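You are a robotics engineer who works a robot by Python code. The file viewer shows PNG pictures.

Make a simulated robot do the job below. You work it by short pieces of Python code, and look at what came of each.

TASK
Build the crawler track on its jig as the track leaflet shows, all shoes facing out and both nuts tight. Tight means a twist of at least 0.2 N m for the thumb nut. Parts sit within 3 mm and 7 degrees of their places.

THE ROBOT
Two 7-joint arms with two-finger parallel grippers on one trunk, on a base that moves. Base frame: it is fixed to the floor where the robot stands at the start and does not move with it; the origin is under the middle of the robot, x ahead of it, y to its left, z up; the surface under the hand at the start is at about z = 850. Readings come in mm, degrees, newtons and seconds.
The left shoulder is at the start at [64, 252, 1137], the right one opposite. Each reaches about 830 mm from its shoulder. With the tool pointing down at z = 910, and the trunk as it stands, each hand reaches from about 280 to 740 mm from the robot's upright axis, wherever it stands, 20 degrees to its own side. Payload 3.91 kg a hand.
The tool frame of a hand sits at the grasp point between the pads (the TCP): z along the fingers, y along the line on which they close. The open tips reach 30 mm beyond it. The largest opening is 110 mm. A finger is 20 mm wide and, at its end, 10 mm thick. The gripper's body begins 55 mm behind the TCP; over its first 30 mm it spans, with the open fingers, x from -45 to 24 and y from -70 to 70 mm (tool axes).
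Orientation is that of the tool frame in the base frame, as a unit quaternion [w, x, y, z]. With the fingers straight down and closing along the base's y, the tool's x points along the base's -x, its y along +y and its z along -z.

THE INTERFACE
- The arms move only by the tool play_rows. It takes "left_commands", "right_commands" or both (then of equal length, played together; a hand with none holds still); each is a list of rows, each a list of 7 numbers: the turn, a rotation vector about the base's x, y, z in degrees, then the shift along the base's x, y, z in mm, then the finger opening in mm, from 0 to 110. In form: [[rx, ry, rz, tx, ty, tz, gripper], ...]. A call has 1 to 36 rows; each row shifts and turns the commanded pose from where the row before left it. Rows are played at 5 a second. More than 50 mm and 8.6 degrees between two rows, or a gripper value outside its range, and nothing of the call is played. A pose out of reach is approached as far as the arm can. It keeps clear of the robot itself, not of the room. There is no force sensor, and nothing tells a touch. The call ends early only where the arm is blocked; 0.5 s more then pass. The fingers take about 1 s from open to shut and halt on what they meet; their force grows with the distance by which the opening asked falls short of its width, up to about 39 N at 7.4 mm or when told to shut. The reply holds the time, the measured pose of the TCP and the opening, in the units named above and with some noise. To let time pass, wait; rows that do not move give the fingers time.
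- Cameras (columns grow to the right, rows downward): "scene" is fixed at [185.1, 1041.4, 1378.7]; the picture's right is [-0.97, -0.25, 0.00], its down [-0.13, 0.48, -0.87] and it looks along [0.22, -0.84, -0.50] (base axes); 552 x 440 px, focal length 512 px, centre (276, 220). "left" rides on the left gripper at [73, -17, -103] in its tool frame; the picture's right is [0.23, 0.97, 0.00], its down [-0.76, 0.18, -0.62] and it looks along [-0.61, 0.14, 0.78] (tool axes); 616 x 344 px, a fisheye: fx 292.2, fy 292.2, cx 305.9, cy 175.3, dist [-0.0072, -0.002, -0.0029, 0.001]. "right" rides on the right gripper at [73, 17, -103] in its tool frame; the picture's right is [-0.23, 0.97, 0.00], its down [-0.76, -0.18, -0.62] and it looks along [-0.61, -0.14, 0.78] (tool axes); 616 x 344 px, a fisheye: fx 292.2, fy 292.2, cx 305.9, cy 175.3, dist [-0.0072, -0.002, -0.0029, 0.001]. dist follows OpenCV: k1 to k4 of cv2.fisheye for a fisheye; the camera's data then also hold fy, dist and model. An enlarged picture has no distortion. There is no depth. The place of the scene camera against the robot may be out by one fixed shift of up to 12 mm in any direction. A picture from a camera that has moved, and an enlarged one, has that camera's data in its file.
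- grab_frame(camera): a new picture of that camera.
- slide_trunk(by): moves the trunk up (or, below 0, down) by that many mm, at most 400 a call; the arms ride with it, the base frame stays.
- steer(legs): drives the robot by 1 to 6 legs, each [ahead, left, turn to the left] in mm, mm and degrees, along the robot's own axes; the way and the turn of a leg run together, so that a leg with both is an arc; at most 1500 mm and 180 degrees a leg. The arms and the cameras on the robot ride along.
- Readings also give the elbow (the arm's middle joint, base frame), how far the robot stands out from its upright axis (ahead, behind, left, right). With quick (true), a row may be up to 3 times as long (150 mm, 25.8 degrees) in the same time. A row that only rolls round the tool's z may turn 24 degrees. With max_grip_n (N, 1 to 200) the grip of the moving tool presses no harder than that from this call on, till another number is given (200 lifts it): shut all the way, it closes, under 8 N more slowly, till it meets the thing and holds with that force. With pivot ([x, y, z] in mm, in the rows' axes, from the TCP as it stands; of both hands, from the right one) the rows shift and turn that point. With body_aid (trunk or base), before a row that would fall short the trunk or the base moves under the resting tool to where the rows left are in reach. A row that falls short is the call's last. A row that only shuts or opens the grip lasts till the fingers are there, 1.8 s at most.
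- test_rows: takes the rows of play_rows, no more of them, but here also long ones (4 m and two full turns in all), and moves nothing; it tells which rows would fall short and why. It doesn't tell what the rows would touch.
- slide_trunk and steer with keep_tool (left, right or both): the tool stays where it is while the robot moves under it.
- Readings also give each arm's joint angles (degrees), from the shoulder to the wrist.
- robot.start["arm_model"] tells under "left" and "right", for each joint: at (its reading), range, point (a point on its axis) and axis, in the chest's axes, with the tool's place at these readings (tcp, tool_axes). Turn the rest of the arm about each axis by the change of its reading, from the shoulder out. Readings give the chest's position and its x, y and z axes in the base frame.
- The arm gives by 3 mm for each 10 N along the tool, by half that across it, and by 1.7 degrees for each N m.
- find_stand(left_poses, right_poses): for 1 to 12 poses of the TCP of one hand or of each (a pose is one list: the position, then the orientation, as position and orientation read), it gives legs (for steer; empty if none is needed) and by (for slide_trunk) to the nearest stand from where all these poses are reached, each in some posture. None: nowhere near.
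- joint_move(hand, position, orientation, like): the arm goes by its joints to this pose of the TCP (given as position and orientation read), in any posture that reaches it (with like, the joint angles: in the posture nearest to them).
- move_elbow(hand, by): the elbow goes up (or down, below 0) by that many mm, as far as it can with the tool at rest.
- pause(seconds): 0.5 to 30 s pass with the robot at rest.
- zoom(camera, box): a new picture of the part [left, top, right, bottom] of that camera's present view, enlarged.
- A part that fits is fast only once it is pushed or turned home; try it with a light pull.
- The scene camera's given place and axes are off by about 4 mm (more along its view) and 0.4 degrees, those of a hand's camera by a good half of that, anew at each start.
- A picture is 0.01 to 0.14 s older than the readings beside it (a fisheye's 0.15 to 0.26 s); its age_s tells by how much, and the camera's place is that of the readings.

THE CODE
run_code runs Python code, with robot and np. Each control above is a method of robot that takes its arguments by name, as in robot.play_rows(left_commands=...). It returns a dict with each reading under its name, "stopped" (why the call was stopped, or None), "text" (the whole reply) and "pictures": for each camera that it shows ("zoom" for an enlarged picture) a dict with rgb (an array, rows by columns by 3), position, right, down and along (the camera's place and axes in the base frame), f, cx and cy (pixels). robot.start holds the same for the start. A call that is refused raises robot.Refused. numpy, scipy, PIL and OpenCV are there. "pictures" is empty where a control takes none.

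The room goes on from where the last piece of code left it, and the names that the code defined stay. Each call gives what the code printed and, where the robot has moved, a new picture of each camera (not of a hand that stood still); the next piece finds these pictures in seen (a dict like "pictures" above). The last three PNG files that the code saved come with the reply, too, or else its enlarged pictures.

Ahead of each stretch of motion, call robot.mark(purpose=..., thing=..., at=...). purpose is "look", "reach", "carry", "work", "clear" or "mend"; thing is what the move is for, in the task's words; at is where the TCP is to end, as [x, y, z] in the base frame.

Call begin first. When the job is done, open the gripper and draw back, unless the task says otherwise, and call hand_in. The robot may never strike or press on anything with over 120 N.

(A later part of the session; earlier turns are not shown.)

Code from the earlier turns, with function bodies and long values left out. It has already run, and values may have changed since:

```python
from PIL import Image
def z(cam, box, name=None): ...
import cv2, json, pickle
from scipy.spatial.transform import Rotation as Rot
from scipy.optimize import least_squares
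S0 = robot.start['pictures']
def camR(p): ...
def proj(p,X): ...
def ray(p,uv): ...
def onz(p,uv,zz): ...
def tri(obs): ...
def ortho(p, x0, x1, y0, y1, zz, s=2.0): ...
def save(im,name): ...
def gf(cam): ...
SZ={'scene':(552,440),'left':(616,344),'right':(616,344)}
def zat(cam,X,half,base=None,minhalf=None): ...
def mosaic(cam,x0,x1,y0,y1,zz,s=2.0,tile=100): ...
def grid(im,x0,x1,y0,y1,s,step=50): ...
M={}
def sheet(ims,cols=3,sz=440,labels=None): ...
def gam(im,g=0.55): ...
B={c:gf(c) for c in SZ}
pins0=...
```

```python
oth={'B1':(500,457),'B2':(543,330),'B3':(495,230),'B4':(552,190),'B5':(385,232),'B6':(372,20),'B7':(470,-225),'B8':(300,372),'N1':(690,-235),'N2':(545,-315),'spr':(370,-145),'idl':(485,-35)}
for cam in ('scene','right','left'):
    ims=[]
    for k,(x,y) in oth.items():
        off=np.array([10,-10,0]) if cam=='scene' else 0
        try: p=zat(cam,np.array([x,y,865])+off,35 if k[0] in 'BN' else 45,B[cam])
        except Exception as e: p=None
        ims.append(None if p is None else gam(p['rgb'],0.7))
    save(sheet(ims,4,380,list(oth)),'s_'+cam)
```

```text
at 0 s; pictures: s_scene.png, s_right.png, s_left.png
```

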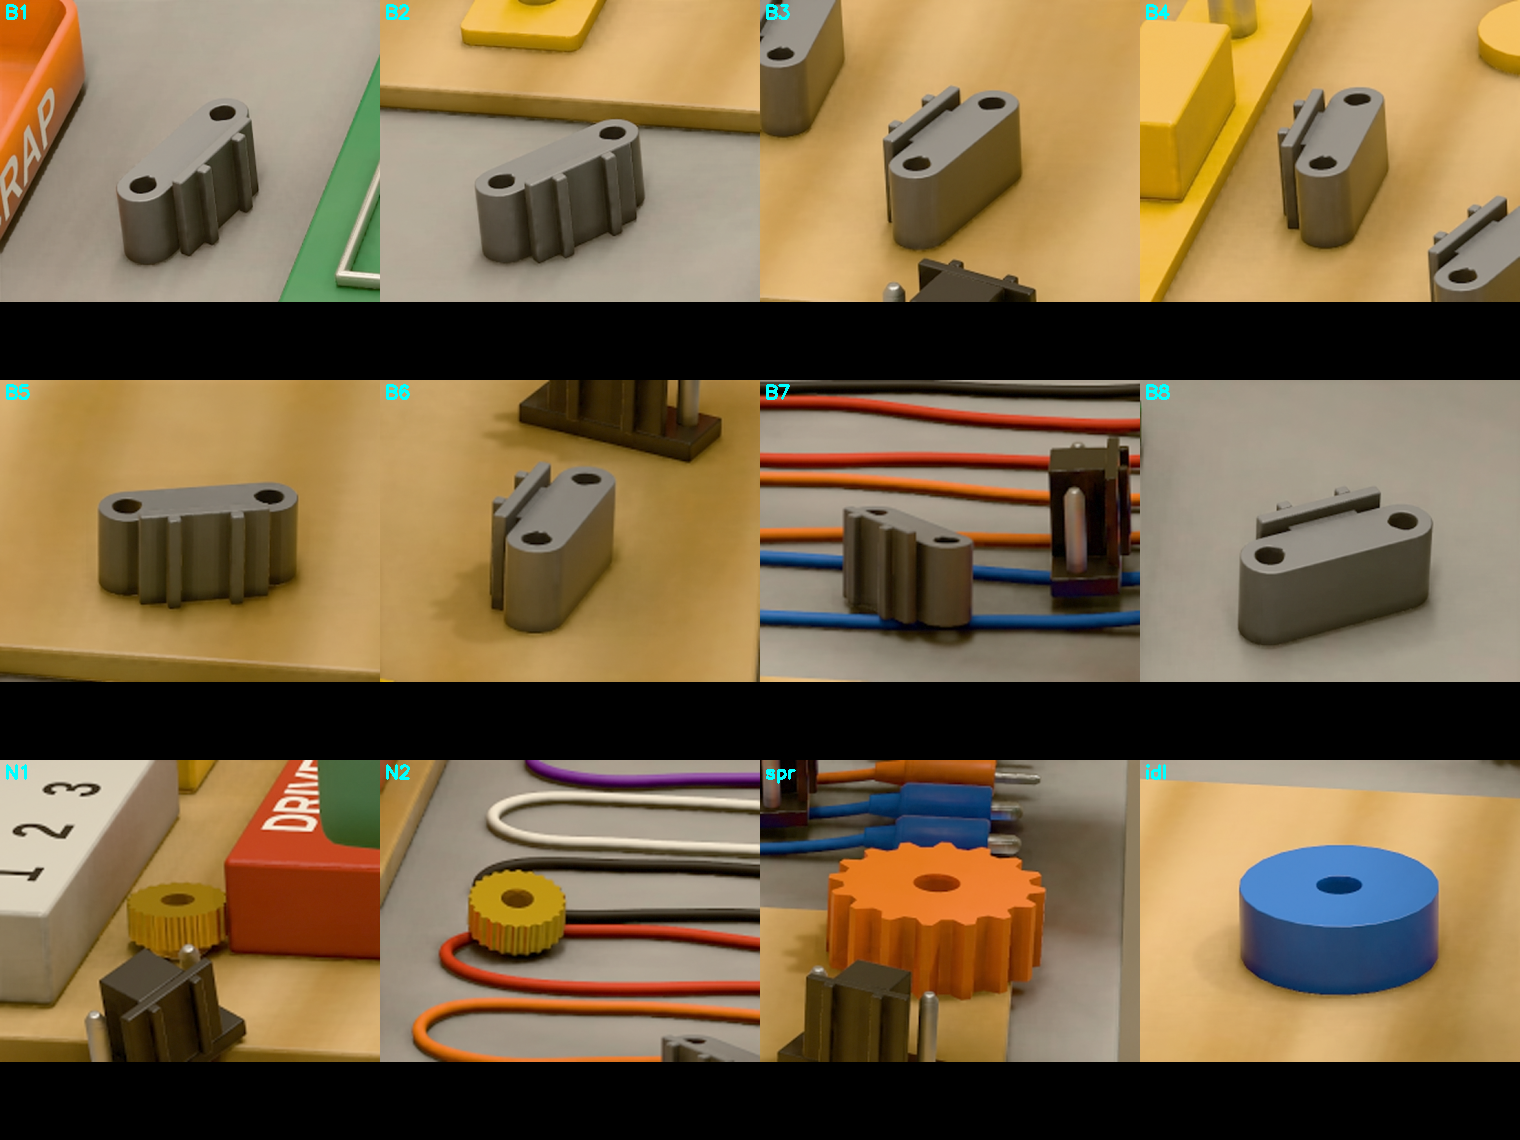

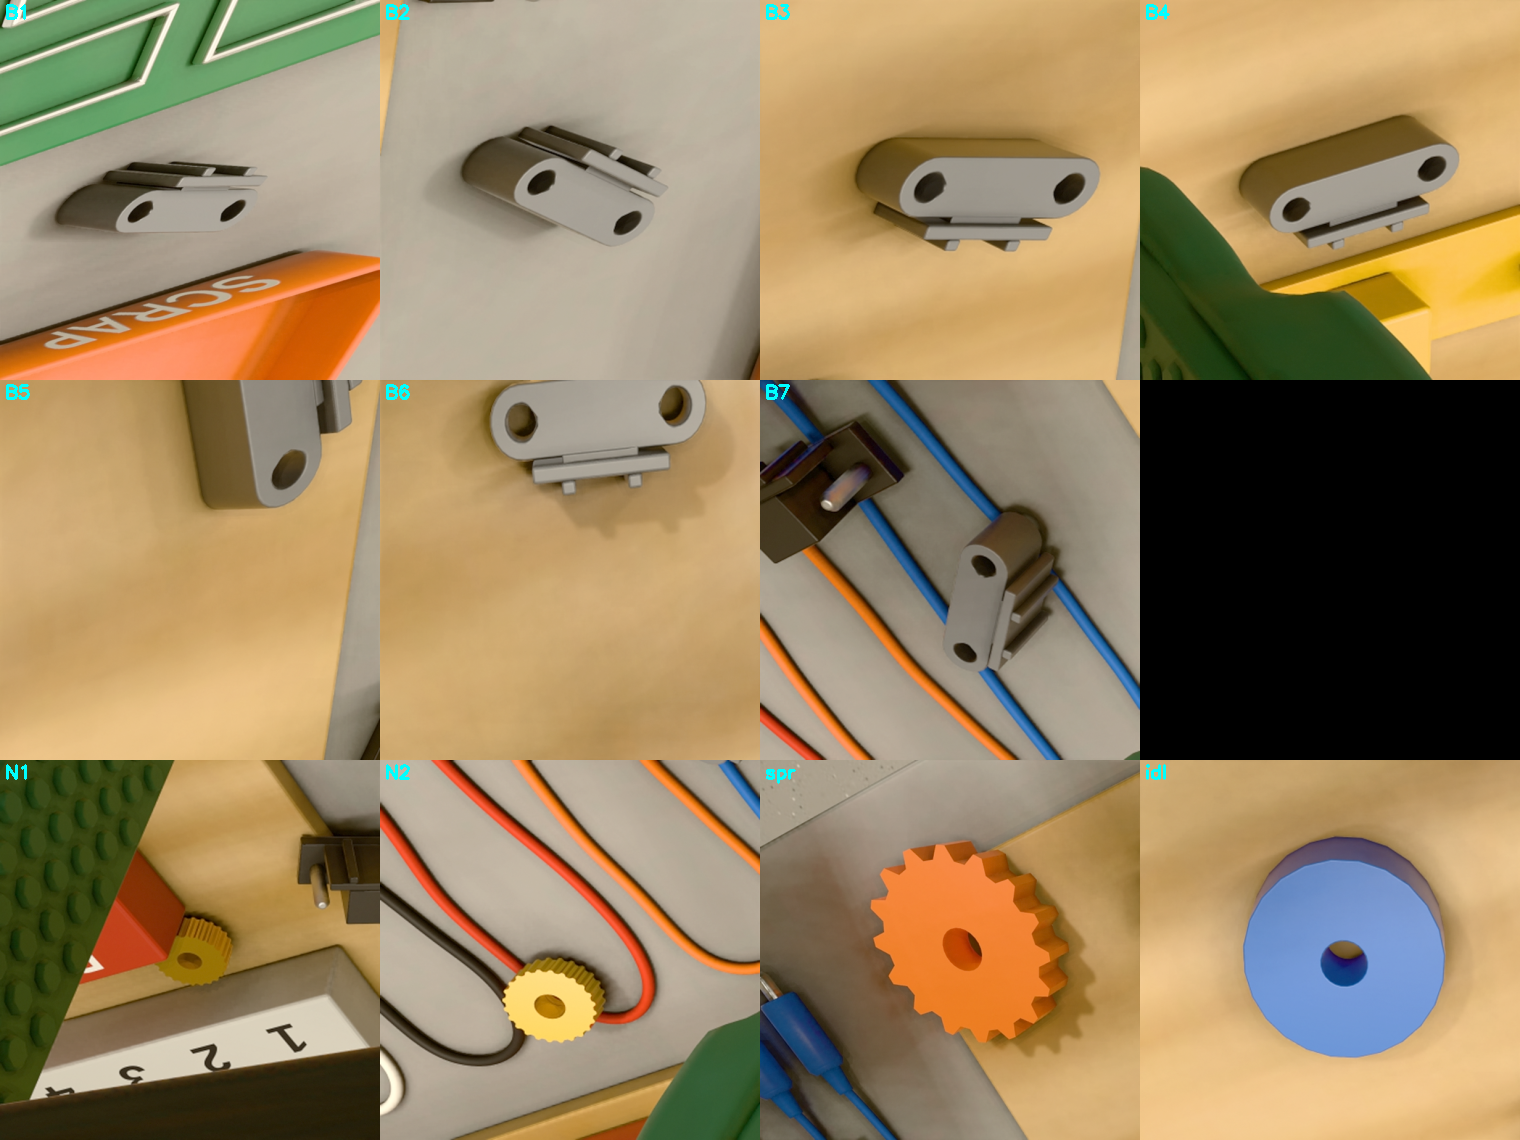

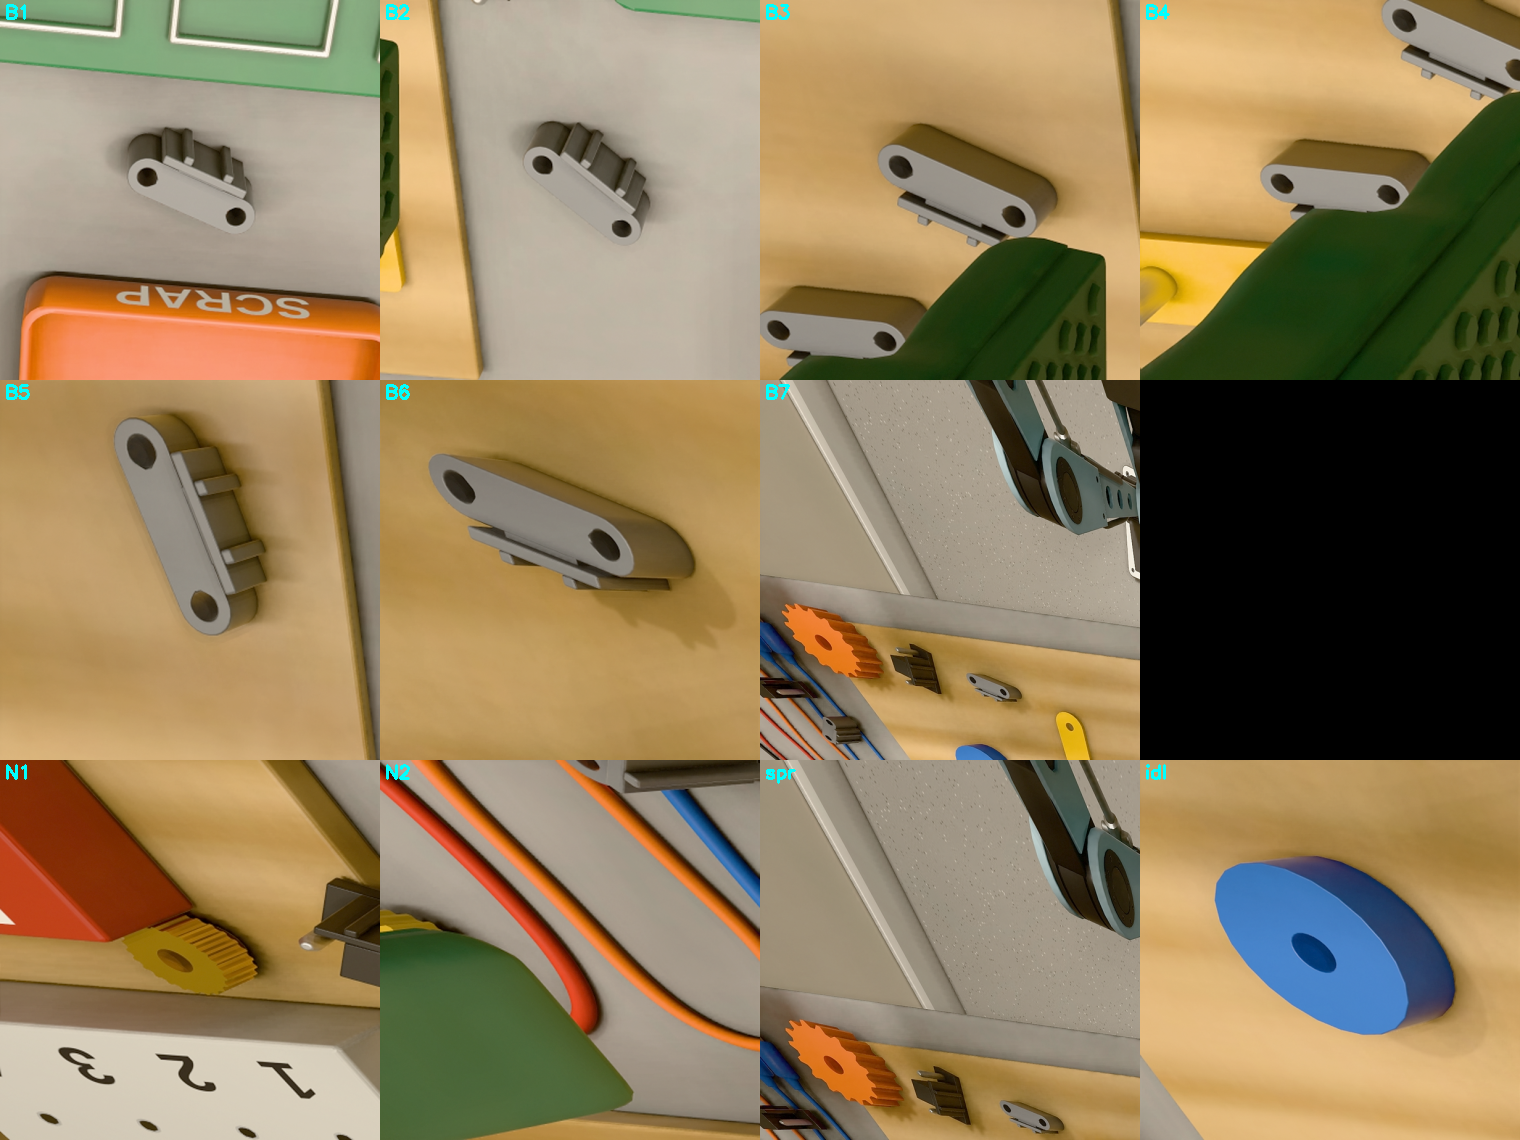

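```python
def up(im,k=2): return cv2.resize(im,None,fx=k,fy=k,interpolation=cv2.INTER_CUBIC)
pf=zat('scene',[610,180,875],60,B['scene']); save(up(pf['rgb']),'a')
pj=zat('left',[400,460,856],135,B['left']); save(up(pj['rgb']),'b')
pj2=zat('scene',[410,445,856],80,B['scene']); save(up(pj2['rgb']),'c')
print(json.dumps(robot.start['arm_model'],default=lambda a:np.round(a,3).tolist()))
```

```text
{"left": {"at": [24.18, 121.11, 24.52, 106.49, 126.21, -98.85, 27.04], "range": [[-66.0, 170.0], [-23.0, 147.0], [-147.0, 147.0], [2.0, 144.0], [-164.0, 164.0], [-115.0, 115.0], [-172.0, 172.0]], "point": [[20.0, 182.0, 0.0], [20.0, 252.0, 0.0], [-1.1, 337.5, 47.1], [-29.9, 530.5, 177.8], [40.2, 509.2, 249.8], [189.9, 415.5, 361.4], [214.7, 415.5, 312.4]], "axis": [[0.0, -1.0, 0.0], [0.9122, 0.0, 0.4097], [0.2117, -0.8562, -0.4713], [0.6977, 0.4701, -0.5406], [-0.7163, 0.4486, -0.5345], [-0.4051, -0.891, -0.2048], [-0.4511, 0.0, 0.8925]], "slides": [false, false, false, false, false, false, false], "tcp": [275.6, 415.5, 191.9], "tool_axes": [[-0.8925, -0.0007, -0.4511], [-0.0007, 1.0, -0.0003], [0.4511, 0.0, -0.8925]]}, "right": {"at": [127.49, 10.75, -72.61, 94.34, 102.54, -108.2, 87.24], "range": [[-66.0, 170.0], [-23.0, 147.0], [-147.0, 147.0], [2.0, 144.0], [-164.0, 164.0], [-115.0, 115.0], [-172.0, 172.0]], "point": [[20.0, -182.0, 0.0], [20.0, -252.0, 0.0], [97.8, -270.6, 59.7], [278.2, -285.9, 209.4], [291.7, -196.1, 257.4], [270.9, 2.2, 319.9], [295.7, 2.1, 270.8]], "axis": [[0.0, -1.0, 0.0], [0.6086, 0.0, -0.7935], [0.7796, -0.1864, 0.5979], [-0.625, -0.2936, 0.7233], [-0.0996, 0.949, 0.2991], [0.8915, -0.0485, 0.4505], [0.451, -0.0006, -0.8925]], "slides": [false, false, false, false, false, false, false], "tcp": [356.5, 2.1, 150.3], "tool_axes": [[-0.8925, 0.0003, -0.451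], [0.0006, 1.0, -0.0003], [0.451, -0.0006, -0.8925]]}}
at 0 s; pictures: a.png, b.png, c.png
```

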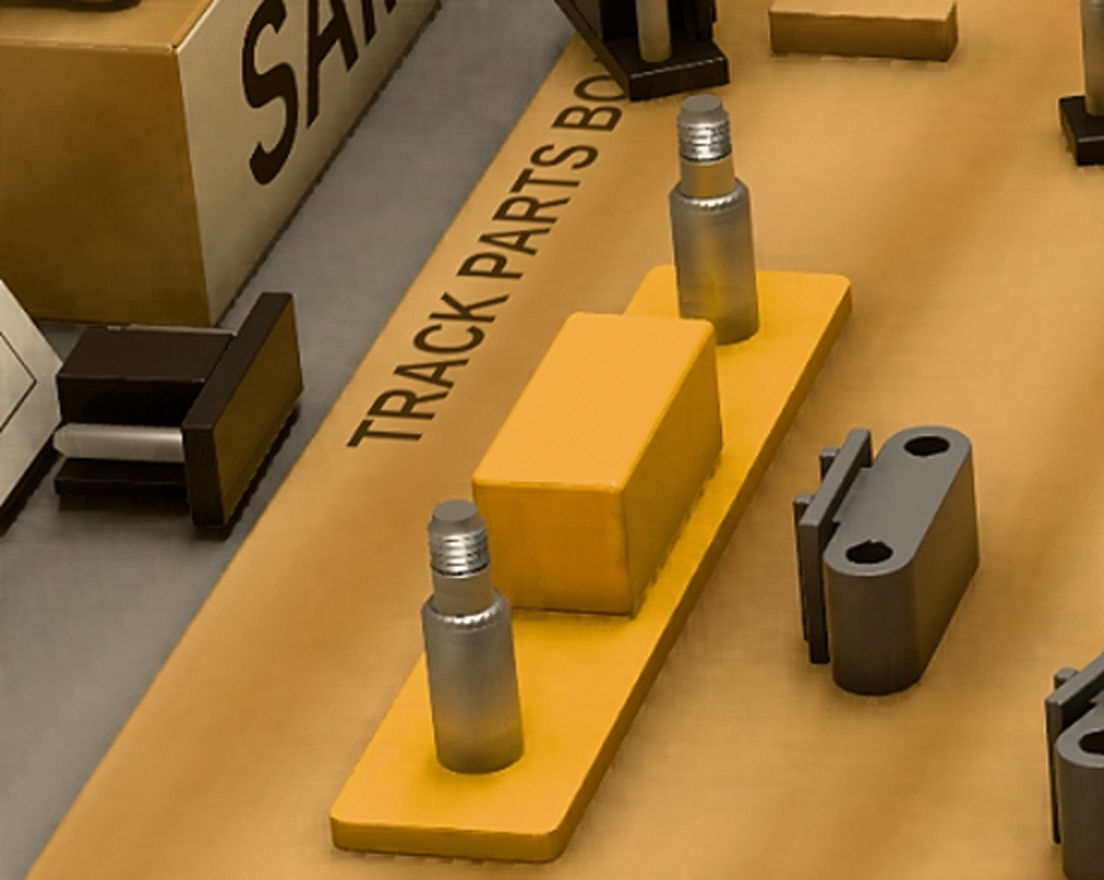

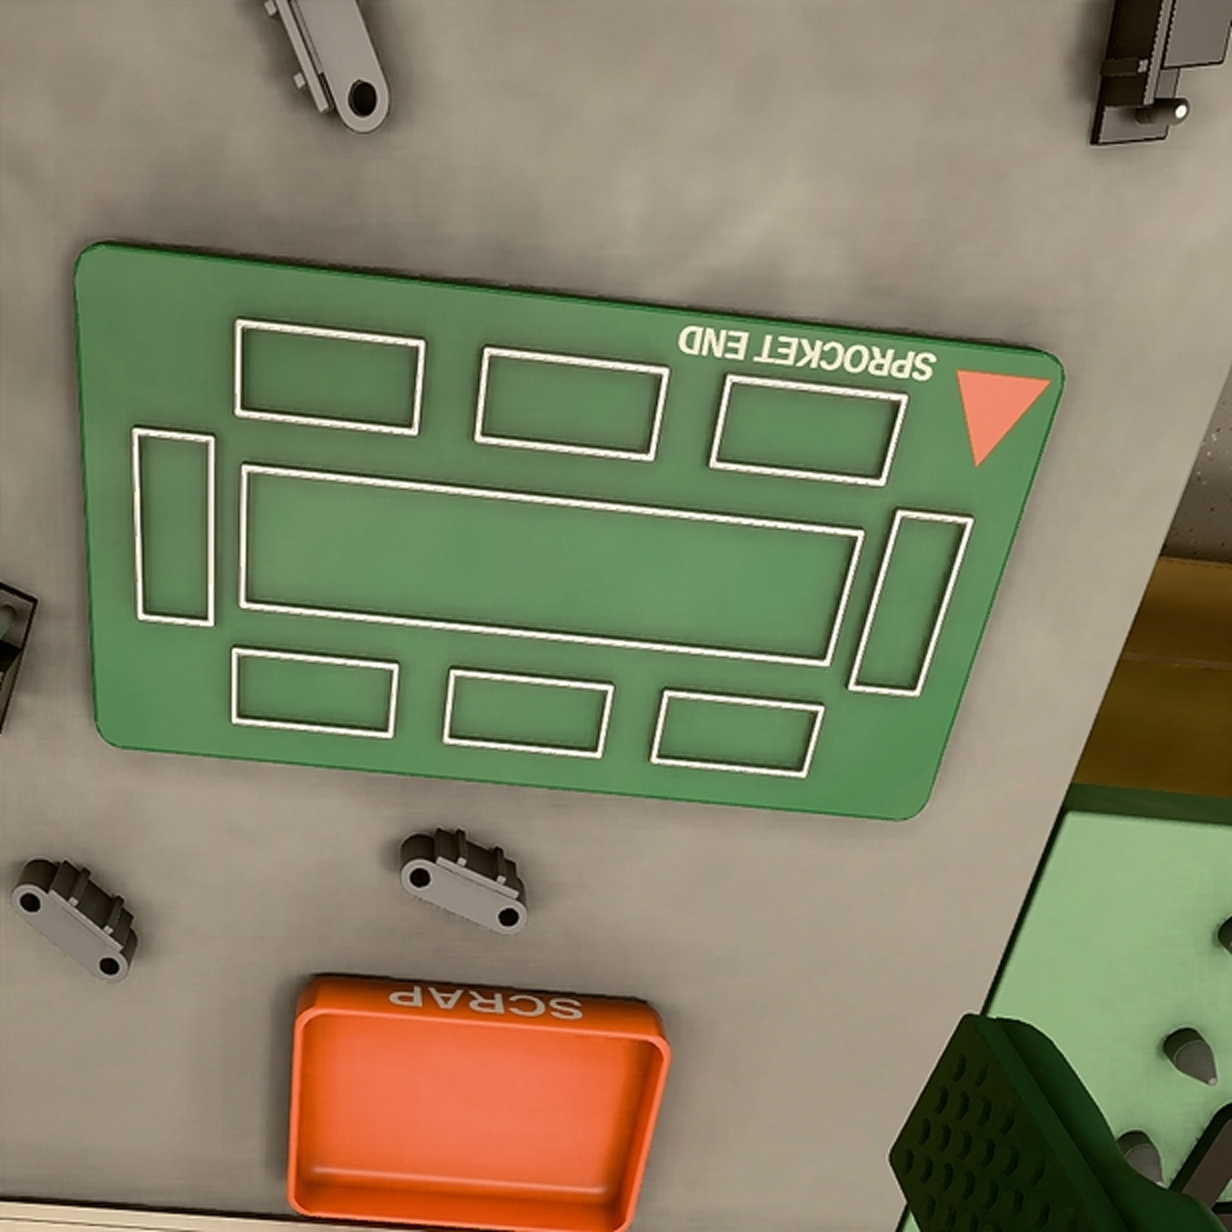

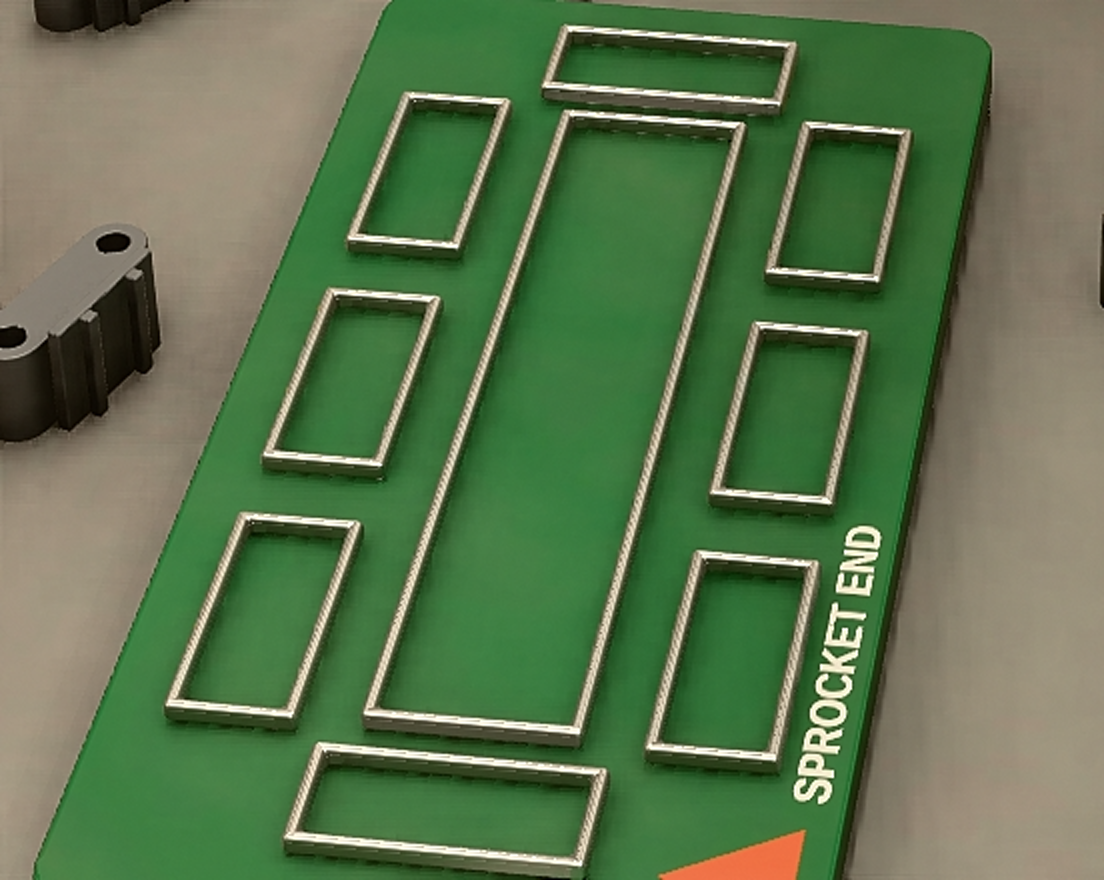

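```python
ps=[];
for i in range(8):
    r=robot.grab_frame(camera='left'); p=r['pictures']['left']
    ps.append(np.r_[p['position'],np.array(p['right'])*1000,np.array(p['along'])*1000])
print(np.array(ps)); print(r.keys()); print(r['text'])
obsm={
'scene':dict(B1a=(229,336),B1b=(278,347),B2a=(423,262),B2b=(465,289),B3a=(592,344),B3b=(641,356),B4a=(656,266),B4b=(706,260),B5a=(611,496),B5b=(630,544),B6a=(920,533),B6b=(970,539),idl=(1040,364),bara=(781,309),barb=(782,506),spr=(1210,534)),
'left':dict(B1a=(184,361),B1b=(234,371),B2a=(380,286),B2b=(422,313),B3a=(536,371),B3b=(586,383),B4a=(601,292),B4b=(652,286),B5a=(557,525),B5b=(576,573),B6a=(873,562),B6b=(924,569),idl=(992,391),bara=(755,331),barb=(757,529),spr=(1168,565)),
'right':dict(B1a=(153,356),B1b=(202,367),B2a=(352,282),B2b=(394,309),B3a=(495,369),B3b=(546,381),B4a=(562,289),B4b=(614,283),B5a=(516,526),B6a=(835,565),B6b=(887,572),idl=(954,393),bara=(738,329),barb=(740,529),spr=(1130,569))}
def m2w(cr): return np.array([750-cr[1]/1.5,600-cr[0]/1.5,850])
for k in obsm['right']:
    o=[(B[c],proj(B[c],m2w(obsm[c][k]))[0]) for c in ('left','right')]
    X,res=tri(o); print(k,X,res)
```

```text
[[ 305.2  399.8 1295.4 -228.2  973.6   -0.2  608.6  142.5 -780.5]
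 [ 305.2  399.8 1295.4 -228.2  973.6   -0.2  608.6  142.5 -780.5]
 [ 305.2  399.8 1295.4 -228.2  973.6   -0.2  608.6  142.5 -780.5]
 [ 305.2  399.8 1295.4 -228.2  973.6   -0.2  608.6  142.5 -780.5]
 [ 305.2  399.8 1295.4 -228.2  973.6   -0.2  608.6  142.5 -780.5]
 [ 305.2  399.8 1295.4 -228.2  973.6   -0.2  608.6  142.5 -780.5]
 [ 305.2  399.8 1295.4 -228.2  973.6   -0.2  608.6  142.5 -780.5]
 [ 305.2  399.8 1295.4 -228.2  973.6   -0.2  608.6  142.5 -780.5]]
dict_keys(['stopped', 'text', 'taken', 'pictures'])
taken
B1a [503.42 474.51 867.37] [1.86 1.86]
B1b [496.27 442.3  868.44] [1.62 1.62]
B2a [551.05 348.66 867.18] [1.32 1.32]
B2b [533.68 321.76 867.45] [1.41 1.41]
B3a [492.34 251.83 876.29] [1.22 1.22]
B3b [484.93 220.37 876.13] [1.27 1.27]
B4a [542.21 210.68 875.72] [1.15 1.15]
B4b [546.03 178.54 875.59] [1.13 1.13]
B5a [395.38 238.87 876.48] [1. 1.]
B6a [371.62  41.45 877.3 ] [0.58 0.58]
B6b [367.29   9.32 877.06] [0.6 0.6]
idl [477.75 -31.79 878.59] [0.22 0.22]
bara [524.   104.9  862.41] [0.81 0.81]
barb [395.43 103.69 862.21] [0.61 0.61]
spr [ 369.18 -139.44  880.14] [0.46 0.46]
at 0 s; pictures: none, as the robot has not moved
```

```python
CAL={'scene':np.zeros(6),'left':np.zeros(6),'right':np.zeros(6)}  # [dpos in cam axes (mm), drot in cam axes (deg)]
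def corr(p,cam,cal=None):
    c=CAL[cam] if cal is None else cal
    R=camR(p); q=dict(p)
    q['position']=np.asarray(p['position'],float)+c[:3]@R
    R2=Rot.from_rotvec(np.radians(c[3:])).as_matrix().T@R
    q['right'],q['down'],q['along']=R2; return q
names=list(obsm['scene'])
uvo={c:{k:proj(B[c],m2w(v))[0] for k,v in obsm[c].items()} for c in obsm}
X0=np.array([tri([(B[c],uvo[c][k]) for c in obsm if k in obsm[c]])[0] for k in names])
def f(v):
    r=[];X=v[18:].reshape(-1,3)
    for i,c in enumerate(('scene','left','right')):
        cal=v[6*i:6*i+6]; q=corr(B[c],c,cal)
        for j,k in enumerate(names):
            if k in uvo[c]: r+=list((proj(q,X[j])[0]-uvo[c][k])/0.25)
        r+=list(cal/(np.array([8,8,8,.4,.4,.4]) if c=='scene' else np.array([1.5,1.5,2,.2,.2,.2])))
    Z={k:X[j,2] for j,k in enumerate(names)}
    r+=[(Z[a]-Z['B3a'])/0.15 for a in ('B3b','B4a','B4b','B5a','B5b','B6a','B6b')]+[(Z[a]-Z['B1a'])/0.15 for a in ('B1b','B2a','B2b')]+[(Z['bara']-Z['barb'])/0.15]
    return np.array(r)
s=least_squares(f,np.r_[np.zeros(18),X0.ravel()])
print(s.cost,s.x[:18].reshape(3,6))
XB=dict(zip(names,s.x[18:].reshape(-1,3)))
for k,v in XB.items(): print(k,v)
for b in ('B1','B2','B3','B4','B5','B6','bar'): print(b,np.linalg.norm(XB[b+'a']-XB[b+'b']))
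for i,c in enumerate(('scene','left','right')): CAL[c]=s.x[6*i:6*i+6].copy()
p6=zat('right',[372,-65,875],30,B['right']); 
b6=zat('left',[385,232,870],30,B['left'])
p2s=zat('scene',[475,290,860],28,B['scene'])
save(up(gam(p6['rgb'])),'a'); save(up(gam(b6['rgb'])),'b'); save(up(gam(p2s['rgb'])),'c')
```

```text
7.06232408979896 [[  4.83   4.03 -10.01   0.09   0.34  -0.11]
 [ -1.06   0.26   0.11  -0.15  -0.01   0.14]
 [  0.59  -0.39  -0.17   0.04   0.06  -0.14]]
B1a [502.63 473.6  869.27]
B1b [495.78 441.83 869.3 ]
B2a [549.94 348.21 869.26]
B2b [532.65 321.38 869.29]
B3a [491.84 251.87 877.42]
B3b [484.37 220.51 877.43]
B4a [541.27 210.88 877.41]
B4b [545.04 178.88 877.4 ]
B5a [395.28 238.95 877.4 ]
B5b [365.17 227.12 877.42]
B6a [371.58  41.95 877.44]
B6b [367.34   9.91 877.42]
idl [477.41 -30.9  879.2 ]
bara [523.42 105.49 863.35]
barb [395.14 104.12 863.33]
spr [ 369.4  -139.19  879.46]
B1 32.49543862259386
B2 31.920601821570568
B3 32.245205382395234
B4 32.22650258058269
B5 32.34543922384528
B6 32.31534319161291
bar 128.2972618846074
at 0 s; pictures: a.png, b.png, c.png
```

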